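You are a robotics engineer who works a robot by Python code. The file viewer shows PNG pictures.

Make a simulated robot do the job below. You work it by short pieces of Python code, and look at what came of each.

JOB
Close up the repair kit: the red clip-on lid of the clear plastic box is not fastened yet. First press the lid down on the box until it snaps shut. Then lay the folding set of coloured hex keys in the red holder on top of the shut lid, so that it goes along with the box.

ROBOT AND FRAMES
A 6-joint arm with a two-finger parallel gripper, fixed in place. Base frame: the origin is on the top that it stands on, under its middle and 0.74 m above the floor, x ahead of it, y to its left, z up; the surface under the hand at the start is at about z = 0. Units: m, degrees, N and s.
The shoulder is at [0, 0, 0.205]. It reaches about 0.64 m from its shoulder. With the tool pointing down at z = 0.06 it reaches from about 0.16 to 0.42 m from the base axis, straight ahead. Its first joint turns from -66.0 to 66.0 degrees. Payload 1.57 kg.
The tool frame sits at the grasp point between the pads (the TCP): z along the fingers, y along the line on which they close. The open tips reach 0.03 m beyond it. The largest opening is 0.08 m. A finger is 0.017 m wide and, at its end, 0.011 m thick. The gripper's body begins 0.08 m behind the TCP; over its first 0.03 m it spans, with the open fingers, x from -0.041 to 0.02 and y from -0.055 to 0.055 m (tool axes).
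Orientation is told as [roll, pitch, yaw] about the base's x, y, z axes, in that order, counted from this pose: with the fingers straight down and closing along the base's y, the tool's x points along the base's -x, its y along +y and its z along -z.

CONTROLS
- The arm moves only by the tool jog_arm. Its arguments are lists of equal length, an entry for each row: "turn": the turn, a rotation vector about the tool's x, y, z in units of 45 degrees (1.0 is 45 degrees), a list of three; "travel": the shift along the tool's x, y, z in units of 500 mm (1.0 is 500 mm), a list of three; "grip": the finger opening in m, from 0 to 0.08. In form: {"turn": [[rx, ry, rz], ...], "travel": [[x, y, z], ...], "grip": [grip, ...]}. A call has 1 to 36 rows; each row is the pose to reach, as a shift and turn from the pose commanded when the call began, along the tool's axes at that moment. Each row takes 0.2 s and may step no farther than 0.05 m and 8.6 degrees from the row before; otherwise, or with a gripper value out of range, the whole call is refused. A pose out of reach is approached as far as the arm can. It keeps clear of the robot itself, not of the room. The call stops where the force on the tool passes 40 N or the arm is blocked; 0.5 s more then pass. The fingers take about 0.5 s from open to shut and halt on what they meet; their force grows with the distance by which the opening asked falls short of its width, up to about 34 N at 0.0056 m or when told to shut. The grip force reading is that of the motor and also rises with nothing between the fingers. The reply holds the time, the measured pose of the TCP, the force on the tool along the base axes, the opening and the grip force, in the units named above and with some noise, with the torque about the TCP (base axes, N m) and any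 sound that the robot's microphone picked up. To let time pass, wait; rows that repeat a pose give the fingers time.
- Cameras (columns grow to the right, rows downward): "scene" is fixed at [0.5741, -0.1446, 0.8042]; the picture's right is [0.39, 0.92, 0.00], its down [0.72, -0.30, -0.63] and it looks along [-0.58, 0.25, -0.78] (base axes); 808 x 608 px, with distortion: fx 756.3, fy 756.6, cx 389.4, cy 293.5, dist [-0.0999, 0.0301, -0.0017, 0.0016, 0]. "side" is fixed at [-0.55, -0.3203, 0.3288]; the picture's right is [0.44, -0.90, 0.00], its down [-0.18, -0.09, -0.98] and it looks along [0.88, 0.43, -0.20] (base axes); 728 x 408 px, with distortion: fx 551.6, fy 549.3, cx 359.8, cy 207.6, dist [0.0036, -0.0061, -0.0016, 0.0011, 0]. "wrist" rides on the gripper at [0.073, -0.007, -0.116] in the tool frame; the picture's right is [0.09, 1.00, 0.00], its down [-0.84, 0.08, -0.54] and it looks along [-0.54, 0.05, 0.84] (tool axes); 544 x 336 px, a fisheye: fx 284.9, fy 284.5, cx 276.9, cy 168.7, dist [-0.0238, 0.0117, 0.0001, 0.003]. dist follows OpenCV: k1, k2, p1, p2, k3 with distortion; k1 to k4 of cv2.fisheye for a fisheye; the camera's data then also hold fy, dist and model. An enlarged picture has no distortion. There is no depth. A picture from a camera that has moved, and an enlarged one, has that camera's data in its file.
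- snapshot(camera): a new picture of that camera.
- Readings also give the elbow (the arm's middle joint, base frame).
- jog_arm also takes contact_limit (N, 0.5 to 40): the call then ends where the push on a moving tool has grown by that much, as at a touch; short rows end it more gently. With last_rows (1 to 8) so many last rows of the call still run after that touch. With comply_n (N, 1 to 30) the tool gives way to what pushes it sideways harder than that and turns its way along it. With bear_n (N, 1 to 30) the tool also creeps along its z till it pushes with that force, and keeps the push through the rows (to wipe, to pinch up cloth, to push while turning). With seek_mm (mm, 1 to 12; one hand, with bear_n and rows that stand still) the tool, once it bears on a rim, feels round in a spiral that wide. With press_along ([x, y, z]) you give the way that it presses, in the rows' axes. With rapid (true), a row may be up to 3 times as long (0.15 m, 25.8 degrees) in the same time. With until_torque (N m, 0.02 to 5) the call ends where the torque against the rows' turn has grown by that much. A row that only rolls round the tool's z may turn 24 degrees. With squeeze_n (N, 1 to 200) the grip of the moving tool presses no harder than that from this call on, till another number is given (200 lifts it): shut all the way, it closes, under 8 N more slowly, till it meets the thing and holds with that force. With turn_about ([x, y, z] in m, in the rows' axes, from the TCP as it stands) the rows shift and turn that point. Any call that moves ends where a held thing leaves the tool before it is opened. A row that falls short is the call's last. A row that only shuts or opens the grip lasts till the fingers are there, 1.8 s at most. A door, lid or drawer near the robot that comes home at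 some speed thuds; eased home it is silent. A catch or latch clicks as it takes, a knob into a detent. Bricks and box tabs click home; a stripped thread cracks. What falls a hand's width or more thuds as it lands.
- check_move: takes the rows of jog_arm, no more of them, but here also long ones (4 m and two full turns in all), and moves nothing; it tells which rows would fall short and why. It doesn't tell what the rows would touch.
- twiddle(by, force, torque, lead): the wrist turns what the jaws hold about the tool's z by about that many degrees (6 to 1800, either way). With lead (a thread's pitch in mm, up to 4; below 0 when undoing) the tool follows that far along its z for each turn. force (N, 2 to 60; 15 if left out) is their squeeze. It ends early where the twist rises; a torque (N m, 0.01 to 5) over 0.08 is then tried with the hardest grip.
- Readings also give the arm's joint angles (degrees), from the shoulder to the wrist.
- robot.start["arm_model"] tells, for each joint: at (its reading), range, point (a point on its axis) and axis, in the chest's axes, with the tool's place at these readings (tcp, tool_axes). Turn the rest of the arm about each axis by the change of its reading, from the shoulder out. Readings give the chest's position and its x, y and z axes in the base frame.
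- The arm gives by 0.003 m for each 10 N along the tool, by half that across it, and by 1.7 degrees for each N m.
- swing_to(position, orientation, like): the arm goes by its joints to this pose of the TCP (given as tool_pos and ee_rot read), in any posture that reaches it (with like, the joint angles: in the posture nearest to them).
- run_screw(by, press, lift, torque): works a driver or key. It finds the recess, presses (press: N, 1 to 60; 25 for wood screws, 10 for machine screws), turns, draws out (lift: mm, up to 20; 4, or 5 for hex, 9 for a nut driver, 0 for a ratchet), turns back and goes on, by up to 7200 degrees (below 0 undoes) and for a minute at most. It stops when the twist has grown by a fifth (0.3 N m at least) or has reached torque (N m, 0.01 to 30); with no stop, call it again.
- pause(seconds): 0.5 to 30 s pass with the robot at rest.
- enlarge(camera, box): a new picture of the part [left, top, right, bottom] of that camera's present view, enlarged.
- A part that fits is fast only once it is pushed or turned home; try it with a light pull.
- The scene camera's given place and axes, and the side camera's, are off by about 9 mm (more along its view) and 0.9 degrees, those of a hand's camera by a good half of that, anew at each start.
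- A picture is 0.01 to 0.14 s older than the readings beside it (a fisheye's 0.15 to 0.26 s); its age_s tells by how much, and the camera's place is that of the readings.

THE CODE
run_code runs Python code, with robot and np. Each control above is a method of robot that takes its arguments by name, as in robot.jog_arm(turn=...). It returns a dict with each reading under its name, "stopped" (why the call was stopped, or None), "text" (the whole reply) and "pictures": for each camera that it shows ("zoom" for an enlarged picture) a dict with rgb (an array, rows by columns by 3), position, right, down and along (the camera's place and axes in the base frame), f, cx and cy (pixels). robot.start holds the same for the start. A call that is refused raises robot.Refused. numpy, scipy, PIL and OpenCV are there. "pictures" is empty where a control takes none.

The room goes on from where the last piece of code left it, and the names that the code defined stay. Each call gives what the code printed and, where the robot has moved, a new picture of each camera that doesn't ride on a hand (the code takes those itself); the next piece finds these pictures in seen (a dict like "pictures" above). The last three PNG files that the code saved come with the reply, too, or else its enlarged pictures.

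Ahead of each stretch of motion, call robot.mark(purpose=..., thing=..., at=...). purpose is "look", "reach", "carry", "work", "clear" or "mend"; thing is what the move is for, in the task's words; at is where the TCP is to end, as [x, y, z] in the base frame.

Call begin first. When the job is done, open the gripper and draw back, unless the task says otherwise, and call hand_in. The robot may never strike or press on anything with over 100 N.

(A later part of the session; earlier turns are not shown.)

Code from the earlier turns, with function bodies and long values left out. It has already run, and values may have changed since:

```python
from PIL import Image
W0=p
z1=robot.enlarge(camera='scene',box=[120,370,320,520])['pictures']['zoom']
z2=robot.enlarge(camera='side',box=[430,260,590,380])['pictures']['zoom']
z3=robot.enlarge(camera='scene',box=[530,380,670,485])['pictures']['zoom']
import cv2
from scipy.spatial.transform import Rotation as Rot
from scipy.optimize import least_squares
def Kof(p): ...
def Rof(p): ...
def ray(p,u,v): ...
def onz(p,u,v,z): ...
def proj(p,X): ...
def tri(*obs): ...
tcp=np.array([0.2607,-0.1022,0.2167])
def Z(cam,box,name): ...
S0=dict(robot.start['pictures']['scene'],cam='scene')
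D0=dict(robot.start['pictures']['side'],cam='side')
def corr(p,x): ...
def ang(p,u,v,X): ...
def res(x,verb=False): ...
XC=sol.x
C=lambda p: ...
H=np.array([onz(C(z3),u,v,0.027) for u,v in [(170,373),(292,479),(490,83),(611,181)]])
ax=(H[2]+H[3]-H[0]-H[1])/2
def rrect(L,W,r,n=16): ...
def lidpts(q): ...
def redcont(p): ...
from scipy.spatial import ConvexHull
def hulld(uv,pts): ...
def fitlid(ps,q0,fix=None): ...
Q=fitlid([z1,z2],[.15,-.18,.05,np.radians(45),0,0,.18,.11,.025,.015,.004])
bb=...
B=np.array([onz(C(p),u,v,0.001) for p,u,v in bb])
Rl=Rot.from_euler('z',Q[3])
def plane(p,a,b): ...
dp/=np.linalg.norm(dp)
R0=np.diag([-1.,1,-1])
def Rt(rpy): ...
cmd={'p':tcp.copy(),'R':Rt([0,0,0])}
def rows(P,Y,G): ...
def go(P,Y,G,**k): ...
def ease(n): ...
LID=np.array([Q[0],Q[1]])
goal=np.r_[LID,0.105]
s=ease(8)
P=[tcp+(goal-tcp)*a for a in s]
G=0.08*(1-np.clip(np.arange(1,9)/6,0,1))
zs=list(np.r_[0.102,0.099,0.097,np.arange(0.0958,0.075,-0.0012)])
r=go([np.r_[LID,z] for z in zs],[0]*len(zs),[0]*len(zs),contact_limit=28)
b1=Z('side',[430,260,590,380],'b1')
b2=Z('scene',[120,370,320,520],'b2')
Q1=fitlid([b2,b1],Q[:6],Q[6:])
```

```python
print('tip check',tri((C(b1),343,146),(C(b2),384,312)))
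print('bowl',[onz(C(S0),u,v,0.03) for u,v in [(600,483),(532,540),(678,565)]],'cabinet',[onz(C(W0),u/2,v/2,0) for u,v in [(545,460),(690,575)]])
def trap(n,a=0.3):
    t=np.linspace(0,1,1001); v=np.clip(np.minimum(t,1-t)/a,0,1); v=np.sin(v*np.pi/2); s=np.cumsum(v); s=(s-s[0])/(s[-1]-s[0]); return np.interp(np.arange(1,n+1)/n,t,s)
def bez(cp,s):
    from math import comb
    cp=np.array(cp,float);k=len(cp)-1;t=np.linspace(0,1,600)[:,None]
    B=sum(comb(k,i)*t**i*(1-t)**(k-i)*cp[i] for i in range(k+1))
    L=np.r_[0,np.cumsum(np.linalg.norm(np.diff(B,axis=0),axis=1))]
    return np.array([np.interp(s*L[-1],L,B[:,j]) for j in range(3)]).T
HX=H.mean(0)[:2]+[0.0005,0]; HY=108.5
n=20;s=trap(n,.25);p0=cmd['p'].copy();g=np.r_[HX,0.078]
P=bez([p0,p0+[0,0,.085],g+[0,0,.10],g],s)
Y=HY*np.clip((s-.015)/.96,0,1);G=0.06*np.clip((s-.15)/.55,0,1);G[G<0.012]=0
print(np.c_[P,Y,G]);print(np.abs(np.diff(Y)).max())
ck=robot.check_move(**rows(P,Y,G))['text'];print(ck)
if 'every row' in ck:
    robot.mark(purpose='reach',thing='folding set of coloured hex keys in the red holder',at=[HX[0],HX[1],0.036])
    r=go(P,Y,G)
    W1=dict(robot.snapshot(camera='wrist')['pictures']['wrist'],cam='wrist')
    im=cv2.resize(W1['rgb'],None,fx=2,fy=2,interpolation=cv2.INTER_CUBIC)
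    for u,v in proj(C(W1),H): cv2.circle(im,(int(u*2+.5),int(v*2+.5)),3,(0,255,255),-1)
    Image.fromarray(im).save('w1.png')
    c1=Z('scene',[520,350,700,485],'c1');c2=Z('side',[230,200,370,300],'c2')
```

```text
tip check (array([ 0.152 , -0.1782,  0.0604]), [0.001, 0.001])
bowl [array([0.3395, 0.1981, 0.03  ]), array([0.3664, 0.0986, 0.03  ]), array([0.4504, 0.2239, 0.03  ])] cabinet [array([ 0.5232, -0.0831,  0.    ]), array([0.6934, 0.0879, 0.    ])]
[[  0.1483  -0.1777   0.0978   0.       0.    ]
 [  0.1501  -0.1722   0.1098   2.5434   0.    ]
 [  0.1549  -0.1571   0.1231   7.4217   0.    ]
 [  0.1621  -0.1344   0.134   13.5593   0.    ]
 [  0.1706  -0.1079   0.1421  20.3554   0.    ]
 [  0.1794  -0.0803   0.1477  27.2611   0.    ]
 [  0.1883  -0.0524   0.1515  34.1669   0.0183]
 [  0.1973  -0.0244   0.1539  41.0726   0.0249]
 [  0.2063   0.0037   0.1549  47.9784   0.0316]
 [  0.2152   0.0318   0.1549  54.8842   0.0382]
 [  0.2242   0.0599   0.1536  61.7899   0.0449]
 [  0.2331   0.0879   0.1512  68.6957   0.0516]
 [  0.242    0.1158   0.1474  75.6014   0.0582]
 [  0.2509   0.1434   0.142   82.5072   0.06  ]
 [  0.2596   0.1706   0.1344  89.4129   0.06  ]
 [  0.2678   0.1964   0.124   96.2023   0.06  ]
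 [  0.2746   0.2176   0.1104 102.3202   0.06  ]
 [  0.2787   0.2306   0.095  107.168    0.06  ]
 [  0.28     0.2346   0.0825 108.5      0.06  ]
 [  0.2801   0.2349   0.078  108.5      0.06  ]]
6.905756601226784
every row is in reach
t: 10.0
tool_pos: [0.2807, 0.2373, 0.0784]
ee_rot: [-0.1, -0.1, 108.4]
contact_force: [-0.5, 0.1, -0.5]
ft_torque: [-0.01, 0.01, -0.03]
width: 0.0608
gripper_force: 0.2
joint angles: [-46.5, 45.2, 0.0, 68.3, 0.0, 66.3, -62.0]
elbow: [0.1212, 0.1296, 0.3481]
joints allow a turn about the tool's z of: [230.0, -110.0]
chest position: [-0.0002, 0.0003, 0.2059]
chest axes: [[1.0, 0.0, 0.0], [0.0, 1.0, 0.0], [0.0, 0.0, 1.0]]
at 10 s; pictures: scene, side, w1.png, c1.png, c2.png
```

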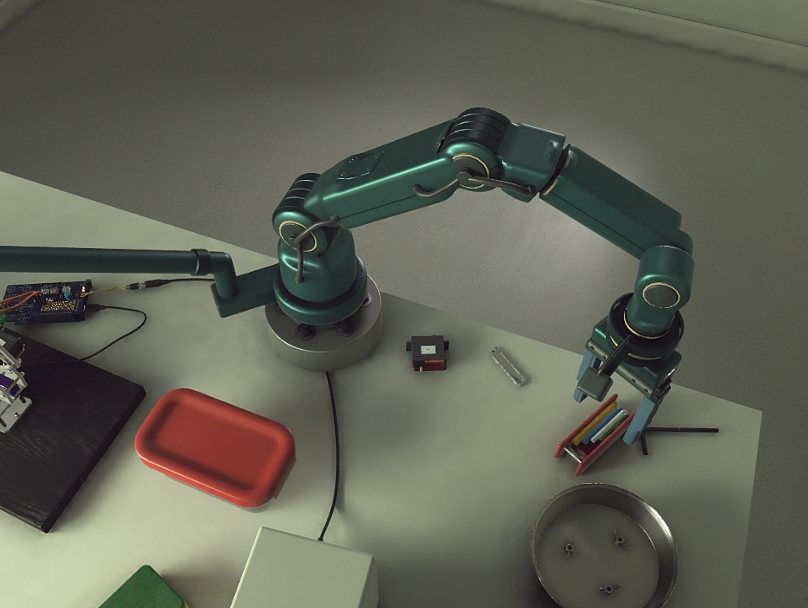

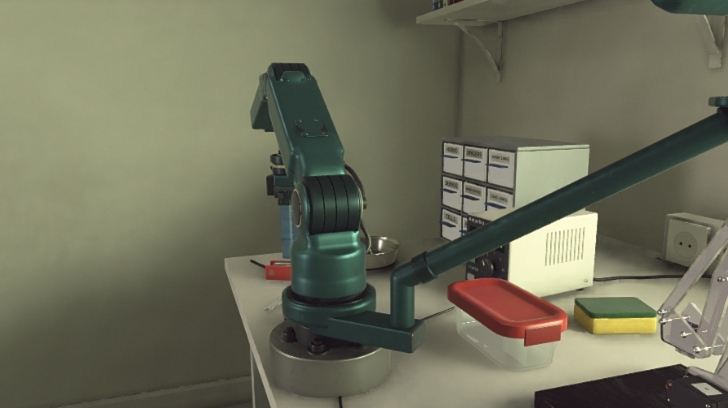

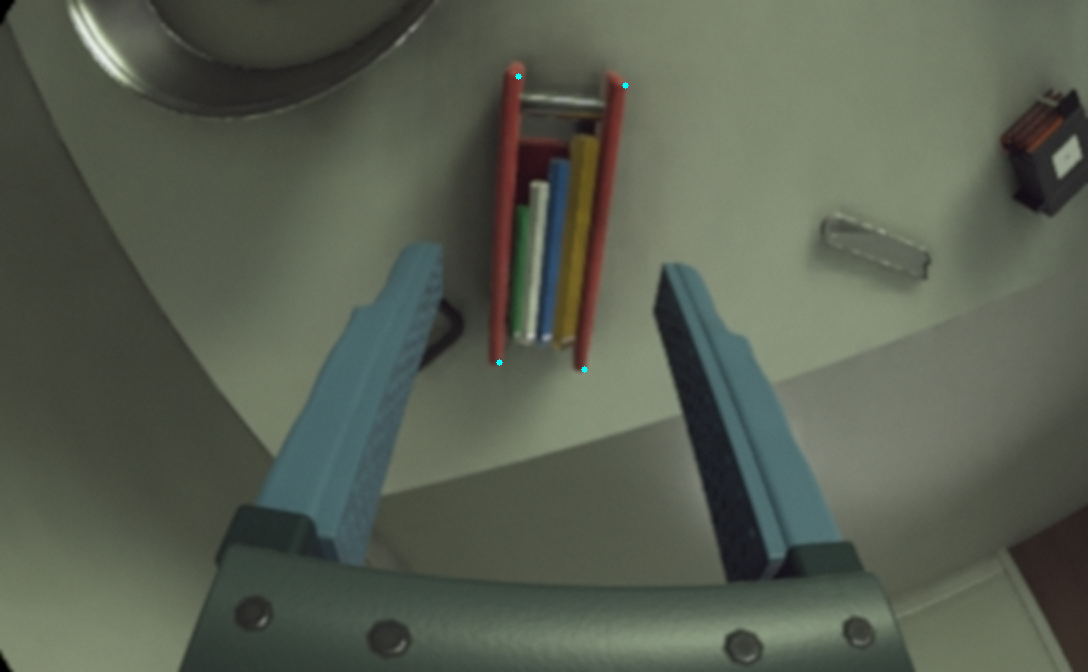

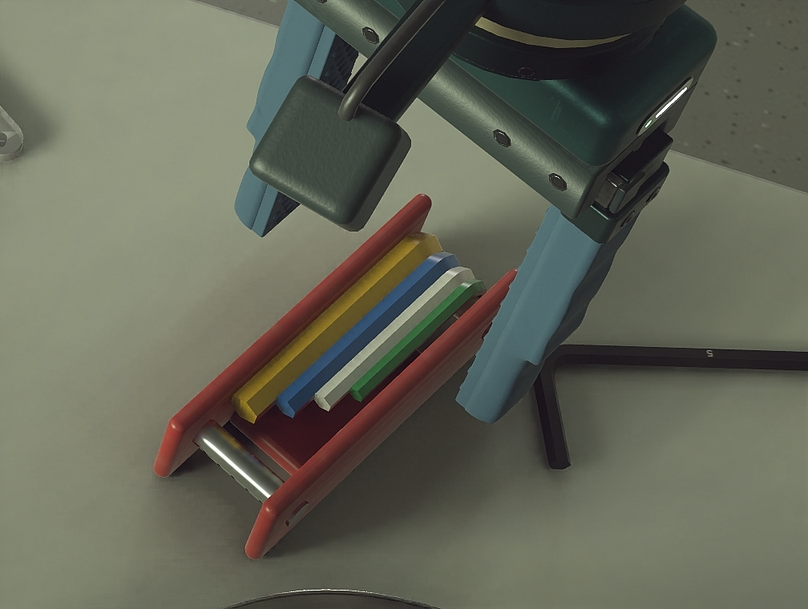

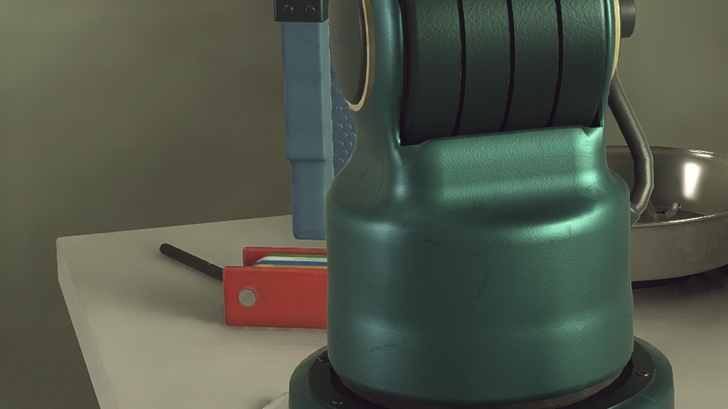

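```python
T=np.array(r['tool_pos']);R=Rt(r['ee_rot'])
Hw=np.array([onz(C(W1),u/2-.25,v/2-.25,0.027) for u,v in [(619,77),(513,68),(580,368),(496,362)]]);print(Hw.mean(0),(Hw-T)@R)
print('scene',(H.mean(0)-T)@R)
for sgn in(-1,1): print(proj(C(c1),T+R@[0.006,sgn*.036,.03]),proj(C(c2),T+R@[0,sgn*.036,.03]))
d1=Z('side',[430,260,590,380],'d1'); d2=Z('scene',[120,370,320,520],'d2')
Q2=fitlid([d2,d1],Q[:6],Q[6:]);print(Q2[:3],np.degrees(Q2[3:6]))
```

```text
[0.2816 0.2341 0.027 ] [[ 0.0554  0.0152  0.0513]
 [ 0.0549 -0.0154  0.0513]
 [-0.0482  0.0158  0.0515]
 [-0.0485 -0.0148  0.0515]]
scene [0.002  0.0019 0.0514]
[[477.0263 415.8536]] [[355.8575 194.5401]]
[[255.0061 227.7768]] [[315.3775 237.4996]]
median 0.4530954456713854
[ 0.1481 -0.1771  0.0512] [45.227   0.2753  0.0081]
at 10 s; pictures: d1.png, d2.png
```

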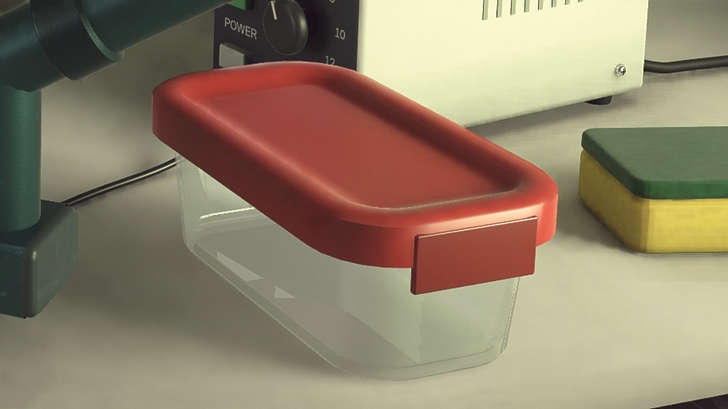

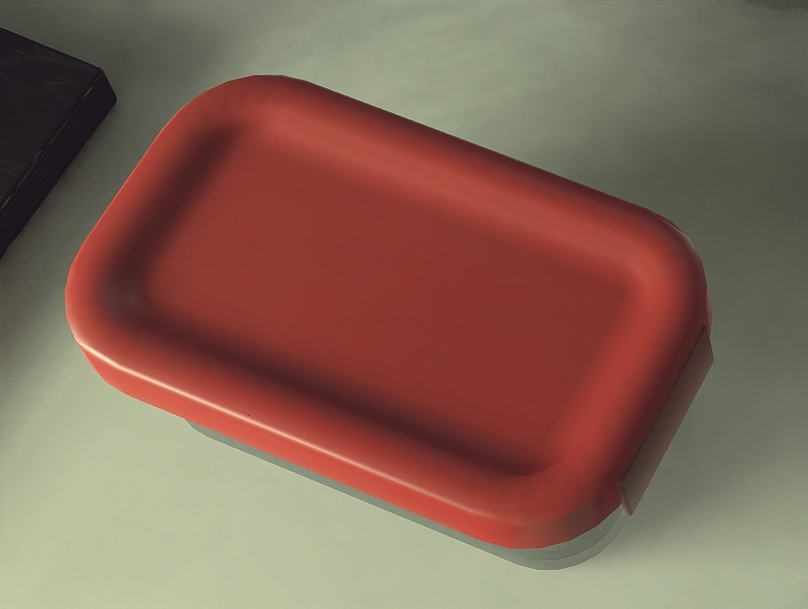

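```python
p0=cmd['p'].copy();g=np.r_[p0[:2]+[-0.0004,-0.0005],0.0355]
P=[p0+(g-p0)*a for a in ease(5)]+[g]
r=go(P,[HY]*6,[.06]*5+[0.0])
W2=dict(robot.snapshot(camera='wrist')['pictures']['wrist'],cam='wrist')
Image.fromarray(cv2.resize(W2['rgb'],None,fx=2,fy=2,interpolation=cv2.INTER_CUBIC)).save('w2.png')
e1=Z('scene',[520,350,700,485],'e1')
```

```text
t: 12.3
tool_pos: [0.2784, 0.2347, 0.0354]
ee_rot: [-0.2, -0.1, 108.3]
contact_force: [0.2, 0.6, 0.2]
ft_torque: [0.03, 0.02, 0.02]
width: 0.0355
gripper_force: 34.3
joint angles: [-46.5, 49.1, 0.0, 73.9, 0.0, 56.8, -61.9]
elbow: [0.1278, 0.1367, 0.3356]
joints allow a turn about the tool's z of: [230.0, -110.0]
chest position: [-0.0002, 0.0003, 0.2059]
chest axes: [[1.0, 0.0, 0.0], [0.0, 1.0, 0.0], [0.0, 0.0, 1.0]]
at 12 s; pictures: scene, side, w2.png, e1.png
```

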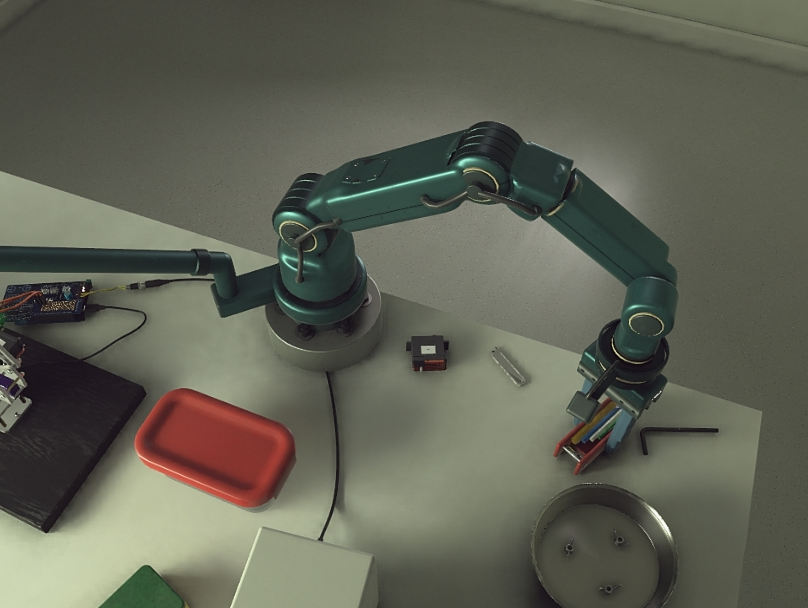

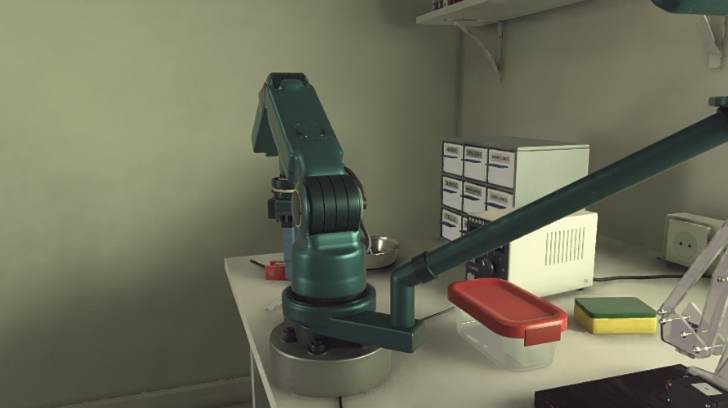

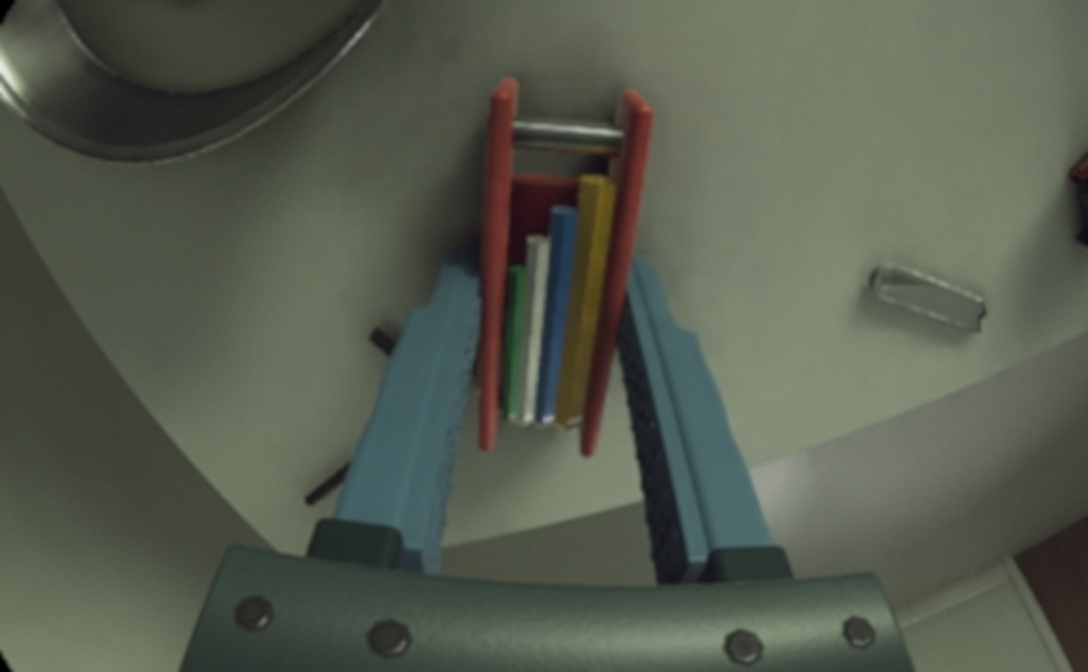

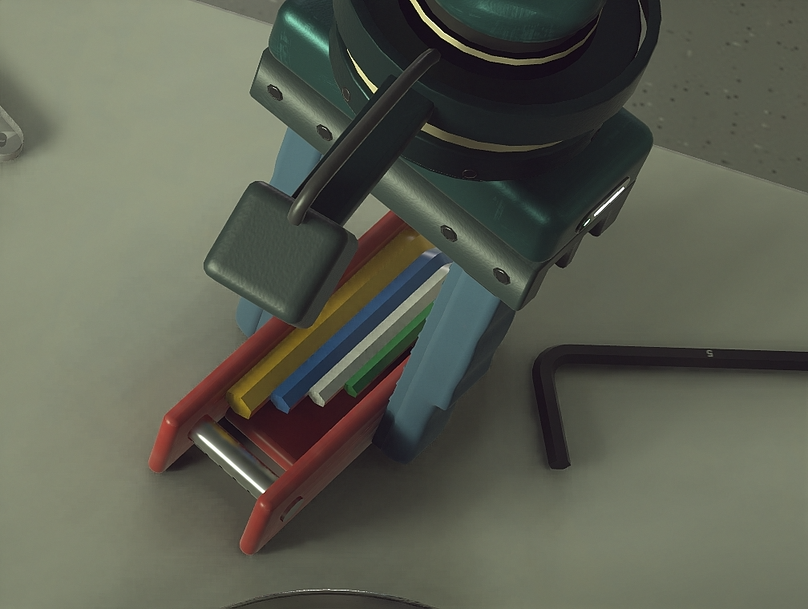

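```python
T=np.array(r['tool_pos']);R=Rt(r['ee_rot'])
Hw=np.array([onz(C(W2),u/2-.25,v/2-.25,0.027) for u,v in [(642,108),(501,96),(588,454),(487,447)]]);print(((Hw-T)@R).mean(0))
LY=45.2
n=21;s=trap(n,.28);p0=cmd['p'].copy();g=np.r_[Q2[:2]+[0.0005,0.0008],0.111]
P=bez([p0,p0+[0,0,.075],p0+[0,0,.15],g+[0,0,.07],g],s)
Y=HY+(LY-HY)*np.clip((s-.08)/.87,0,1);G=np.zeros(n)
print(np.c_[P,Y])
ck=robot.check_move(**rows(P,Y,G))['text'];print(ck)
if 'every row' in ck:
    robot.mark(purpose='carry',thing='folding set of coloured hex keys in the red holder',at=[g[0],g[1],0.0985])
    r=go(P,Y,G)
    W3=dict(robot.snapshot(camera='wrist')['pictures']['wrist'],cam='wrist')
    Image.fromarray(cv2.resize(W3['rgb'],None,fx=2,fy=2,interpolation=cv2.INTER_CUBIC)).save('w3.png')
    f1=Z('side',[430,240,590,380],'f1'); f2=Z('scene',[120,370,320,520],'f2')
```

```text
[ 0.0008 -0.0002  0.0084]
[[  0.2797   0.2344   0.0396 108.5   ]
 [  0.2796   0.2341   0.0516 108.5   ]
 [  0.2789   0.2319   0.0704 108.5   ]
 [  0.2761   0.2232   0.0931 105.836 ]
 [  0.2703   0.2049   0.1139 101.7861]
 [  0.2624   0.1802   0.1294  97.4701]
 [  0.2537   0.1529   0.1402  93.1202]
 [  0.2447   0.1248   0.1479  88.7704]
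 [  0.2356   0.0961   0.1532  84.4205]
 [  0.2263   0.0672   0.1568  80.0706]
 [  0.2171   0.0381   0.159   75.7208]
 [  0.2078   0.009    0.1598  71.3709]
 [  0.1985  -0.0201   0.1595  67.021 ]
 [  0.1892  -0.0492   0.1578  62.6712]
 [  0.1799  -0.0782   0.1548  58.3213]
 [  0.1708  -0.1067   0.1501  54.0079]
 [  0.1625  -0.133    0.1435  49.9667]
 [  0.1555  -0.1549   0.135   46.4845]
 [  0.1507  -0.1698   0.1248  45.2   ]
 [  0.1488  -0.1758   0.1149  45.2   ]
 [  0.1486  -0.1763   0.111   45.2   ]]
every row is in reach
t: 17.0
tool_pos: [0.1475, -0.176, 0.1112]
ee_rot: [-0.1, 0.1, 45.0]
contact_force: [0.6, -0.8, -2.2]
ft_torque: [-0.04, 0.01, 0.01]
width: 0.0355
gripper_force: 33.8
joint angles: [39.8, 8.9, 0.0, 119.1, -0.1, 51.9, -84.8]
elbow: [0.048, -0.0364, 0.4266]
joints allow a turn about the tool's z of: [250.0, -80.0]
chest position: [-0.0002, 0.0003, 0.2059]
chest axes: [[1.0, 0.0, 0.0], [0.0, 1.0, 0.0], [0.0, 0.0, 1.0]]
at 17 s; pictures: scene, side, w3.png, f1.png, f2.png
```

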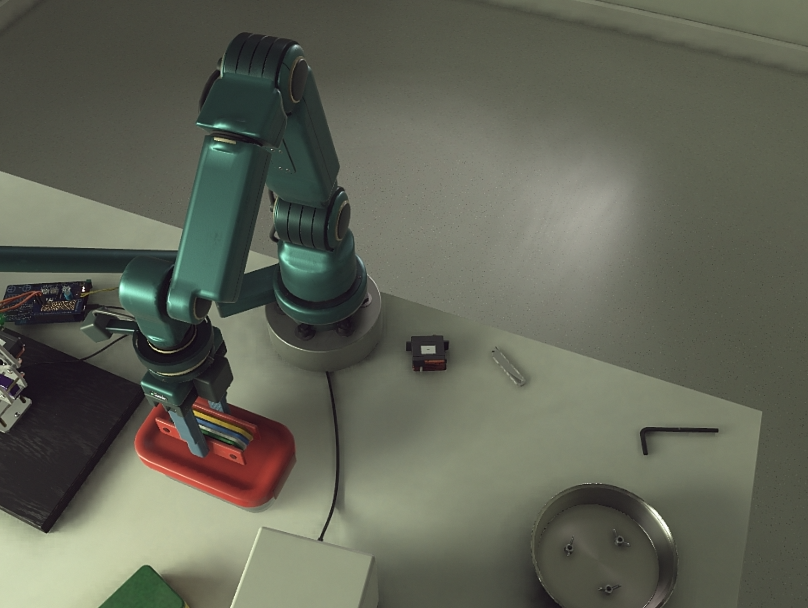

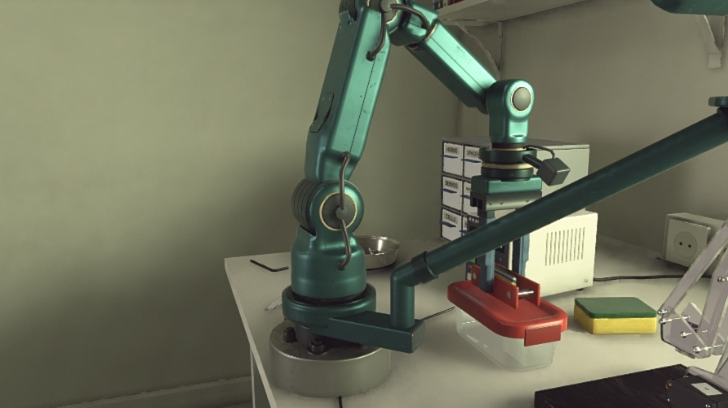

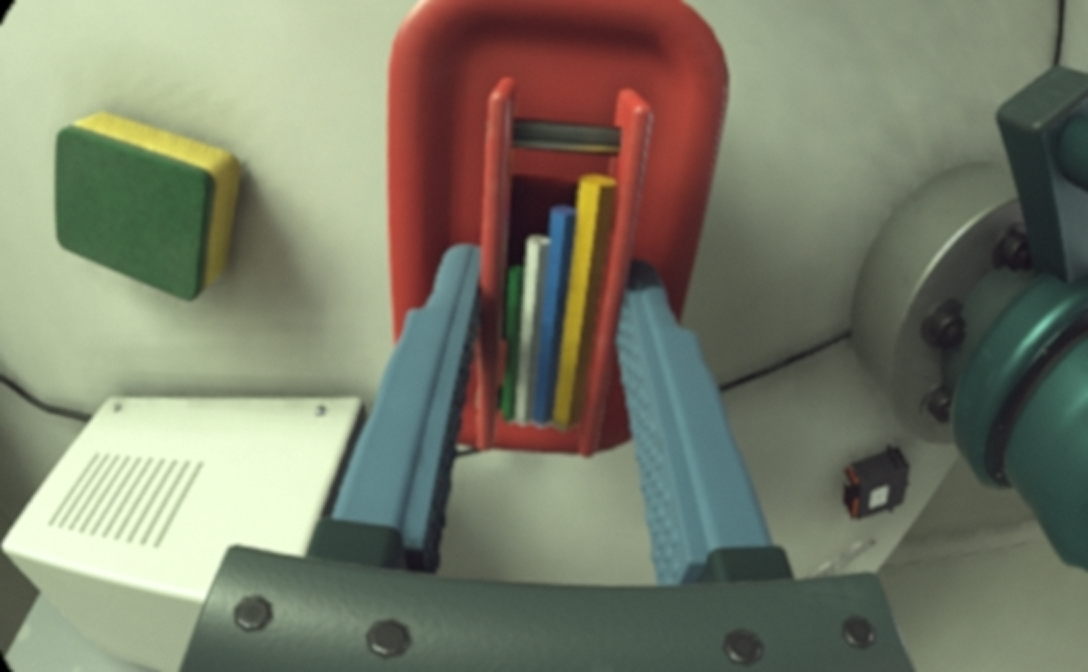

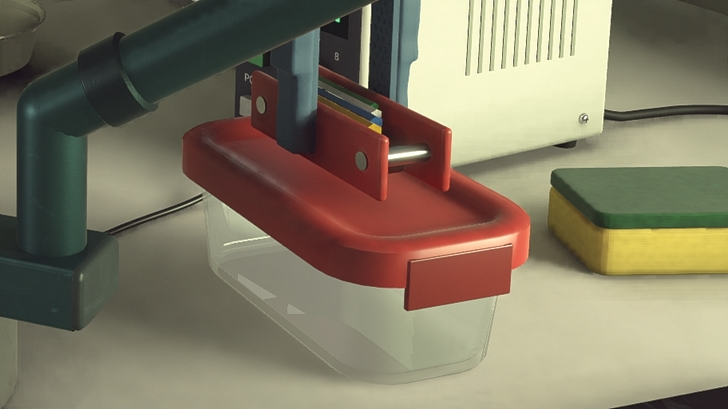

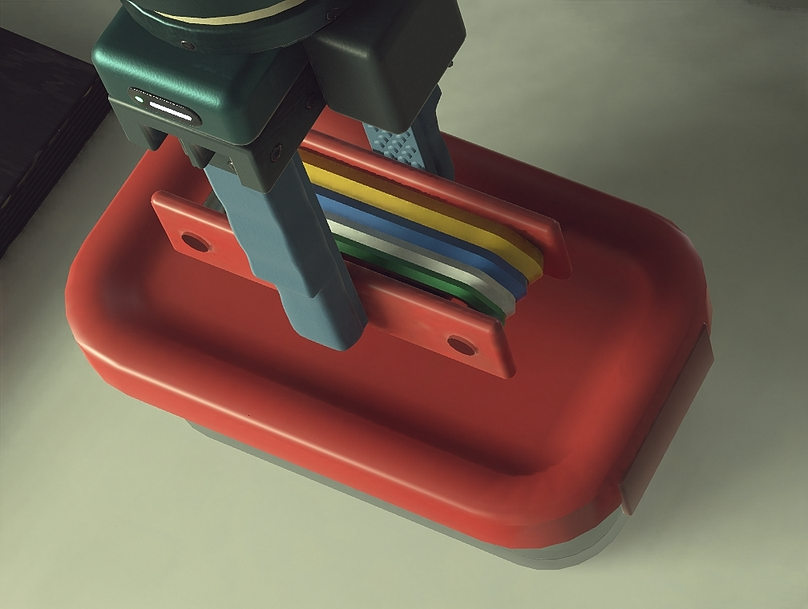

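```python
xy=cmd['p'][:2].copy()
zs=[0.108,0.1045,0.102,0.1005,0.0993,0.0983,0.0973,0.0963,0.0953,0.0943]
r=go([np.r_[xy,z] for z in zs],[LY]*len(zs),[0]*len(zs),contact_limit=4)
g1=Z('side',[430,240,590,380],'g1'); g2=Z('scene',[120,370,320,520],'g2')
```

```text
t: 19.1
tool_pos: [0.1488, -0.1757, 0.1006]
ee_rot: [0.0, 0.1, 45.0]
contact_force: [-0.1, 0.4, -2.2]
ft_torque: [0.02, -0.01, -0.02]
width: 0.0355
gripper_force: 34.1
joint angles: [39.6, 10.6, 0.0, 120.5, -0.1, 48.8, -84.7]
elbow: [0.0497, -0.042, 0.4237]
joints allow a turn about the tool's z of: [250.0, -80.0]
chest position: [-0.0002, 0.0003, 0.2059]
chest axes: [[1.0, 0.0, 0.0], [0.0, 1.0, 0.0], [0.0, 0.0, 1.0]]
stopped in row 8: the force on the tool changed by as much as was asked; the commanded pose now lies on the row's line, as far along as the tool got
at 19 s; pictures: scene, side, g1.png, g2.png
```

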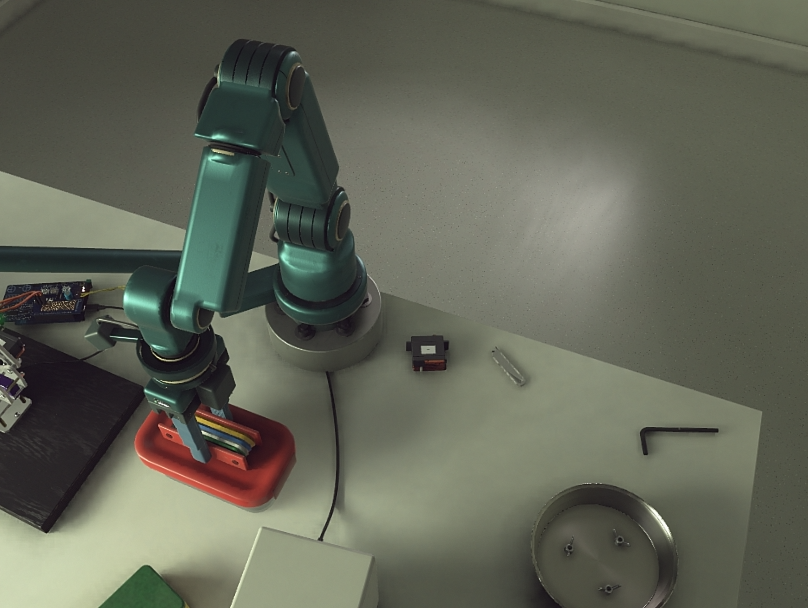

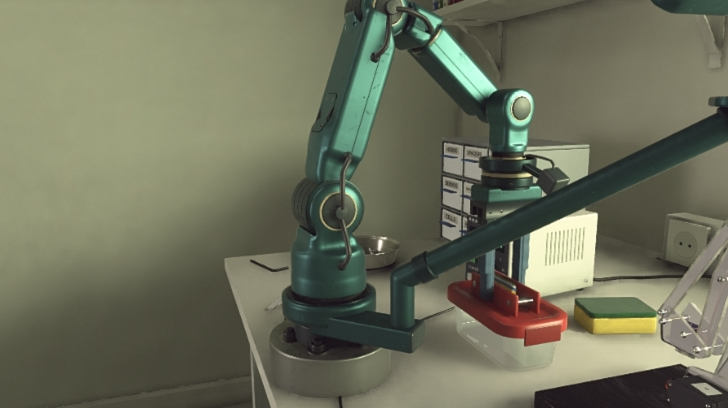

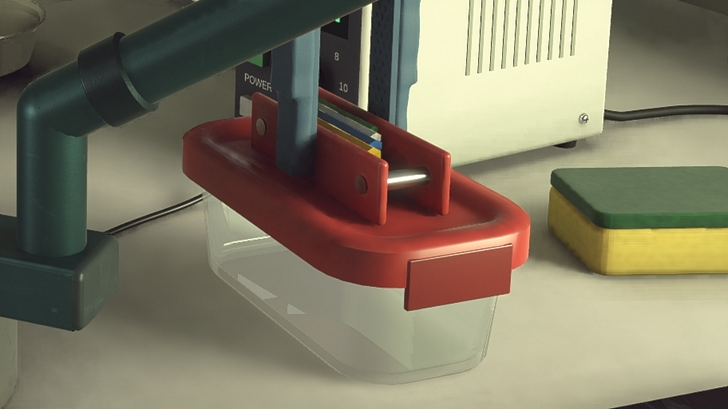

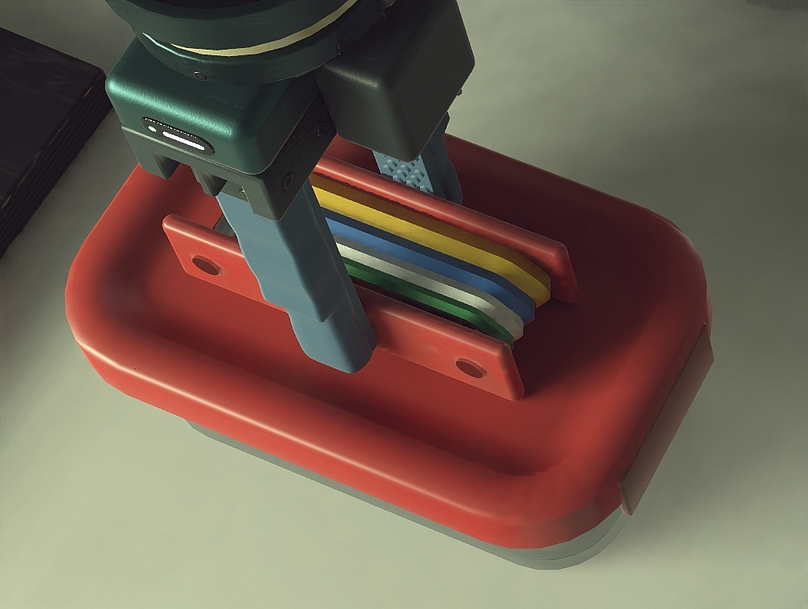

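```python
p0=cmd['p'].copy();p1=p0+[0,0,-0.0015]
r=go([p1],[LY],[0])
g=p1+[0,0,0.10]
if r['contact_force'][2]>-1.3:
    robot.mark(purpose='clear',thing='folding set of coloured hex keys in the red holder',at=g.tolist())
    P=[p1]+[p1+(g-p1)*a for a in ease(7)]
    r=go(P,[LY]*8,[0.054]*8)
    W4=dict(robot.snapshot(camera='wrist')['pictures']['wrist'],cam='wrist')
    Image.fromarray(cv2.resize(W4['rgb'],None,fx=2,fy=2,interpolation=cv2.INTER_CUBIC)).save('w4.png')
h1=Z('side',[430,240,590,380],'h1'); h2=Z('scene',[120,370,320,520],'h2')
```

```text
t: 19.6
tool_pos: [0.1489, -0.1758, 0.1002]
ee_rot: [0.0, -0.1, 45.2]
contact_force: [0.8, -0.7, 2.2]
ft_torque: [0.04, -0.01, -0.02]
width: 0.0355
gripper_force: 34.0
joint angles: [39.8, 10.7, 0.0, 120.5, 0.1, 48.7, -85.0]
elbow: [0.0509, -0.045, 0.423]
joints allow a turn about the tool's z of: [250.0, -80.0]
chest position: [-0.0002, 0.0003, 0.2059]
chest axes: [[1.0, 0.0, 0.0], [0.0, 1.0, 0.0], [0.0, 0.0, 1.0]]
t: 21.9
tool_pos: [0.1464, -0.1768, 0.1991]
ee_rot: [0.0, -0.1, 45.2]
contact_force: [-0.6, -0.1, -0.8]
ft_torque: [0.01, 0.0, 0.01]
width: 0.0545
gripper_force: 0.0
joint angles: [39.9, 2.4, 0.0, 99.9, 0.1, 77.7, -85.1]
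elbow: [0.0273, -0.0205, 0.4323]
joints allow a turn about the tool's z of: [250.0, -80.0]
chest position: [-0.0002, 0.0003, 0.2059]
chest axes: [[1.0, 0.0, 0.0], [0.0, 1.0, 0.0], [0.0, 0.0, 1.0]]
at 22 s; pictures: scene, side, w4.png, h1.png, h2.png
```

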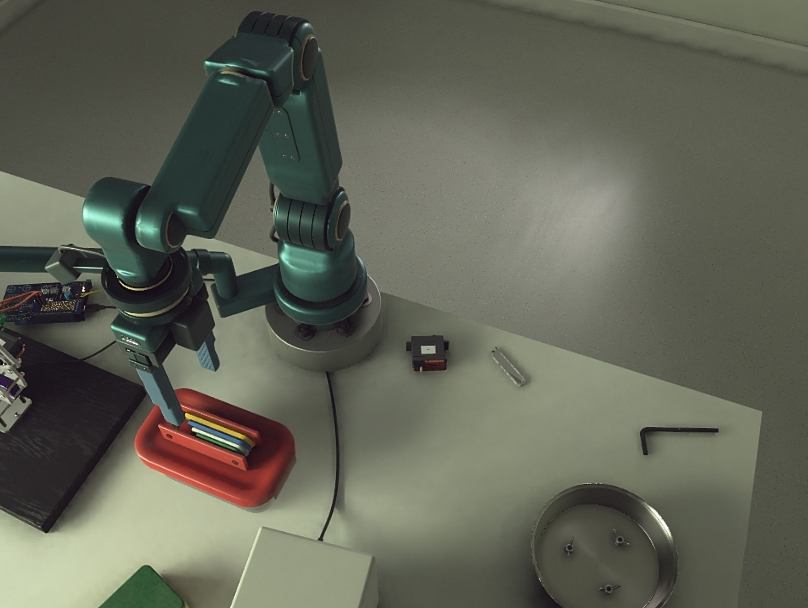

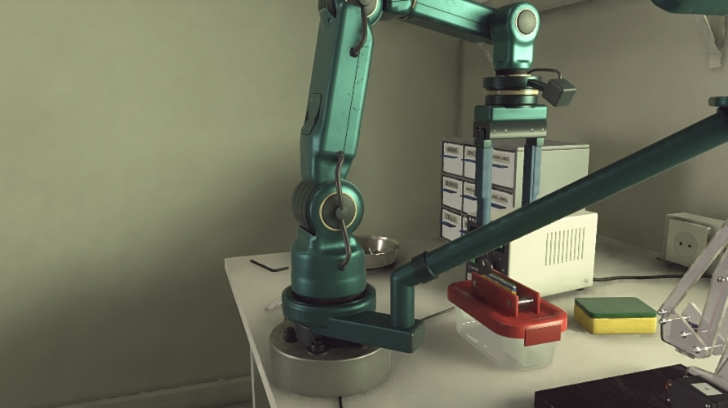

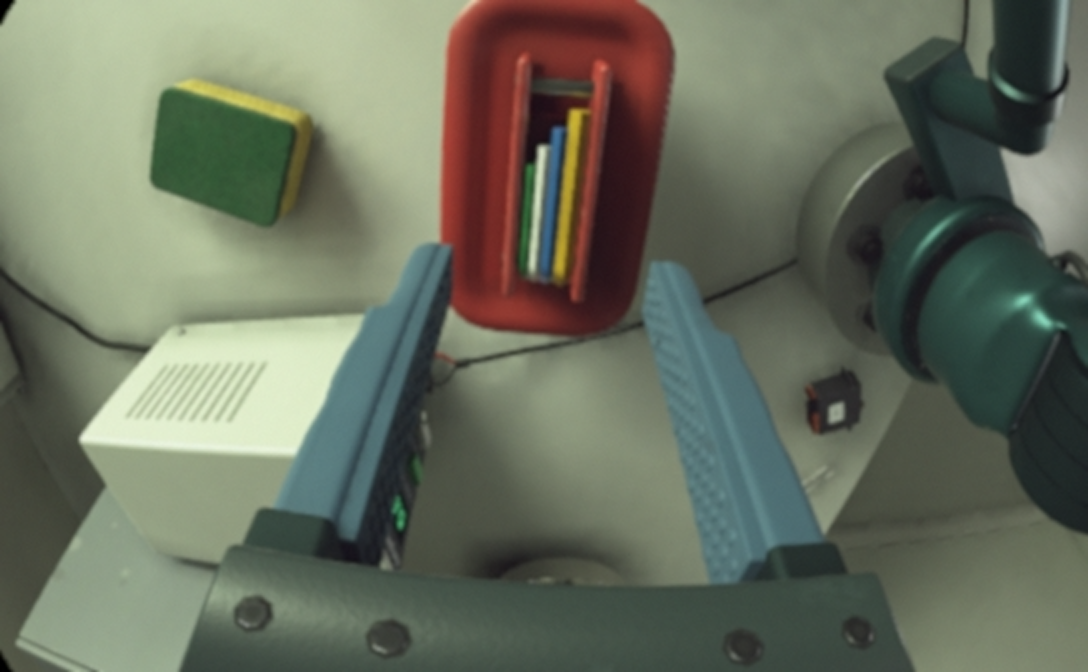

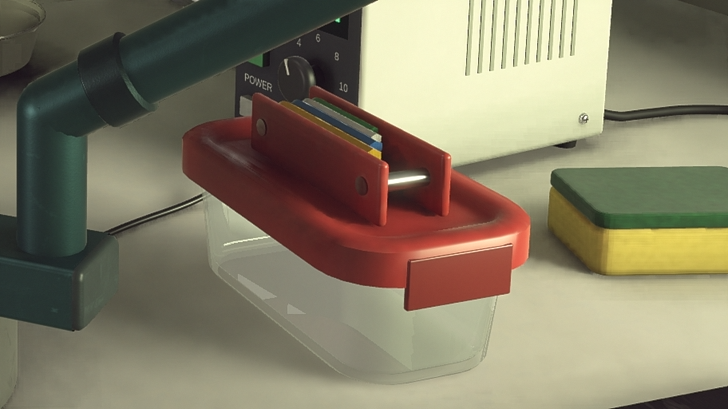

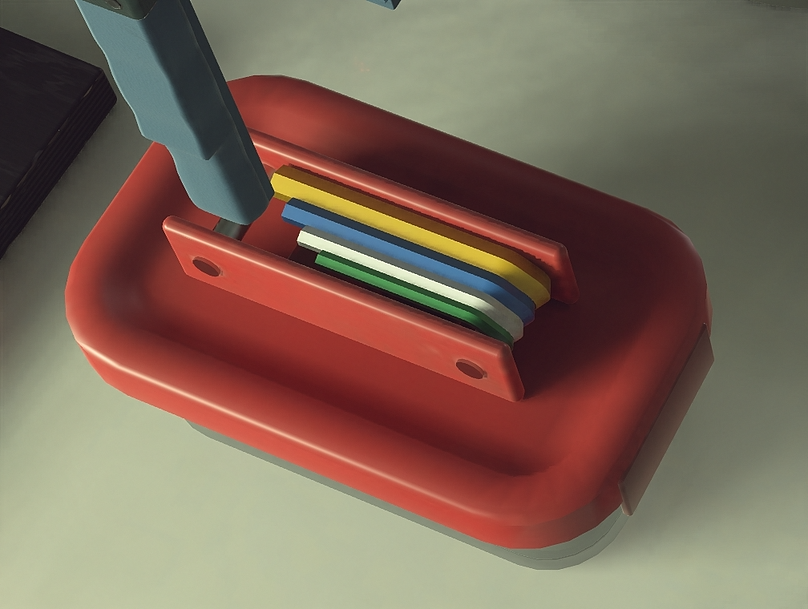

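Request:
hand_in()

```text
Handed in.
```

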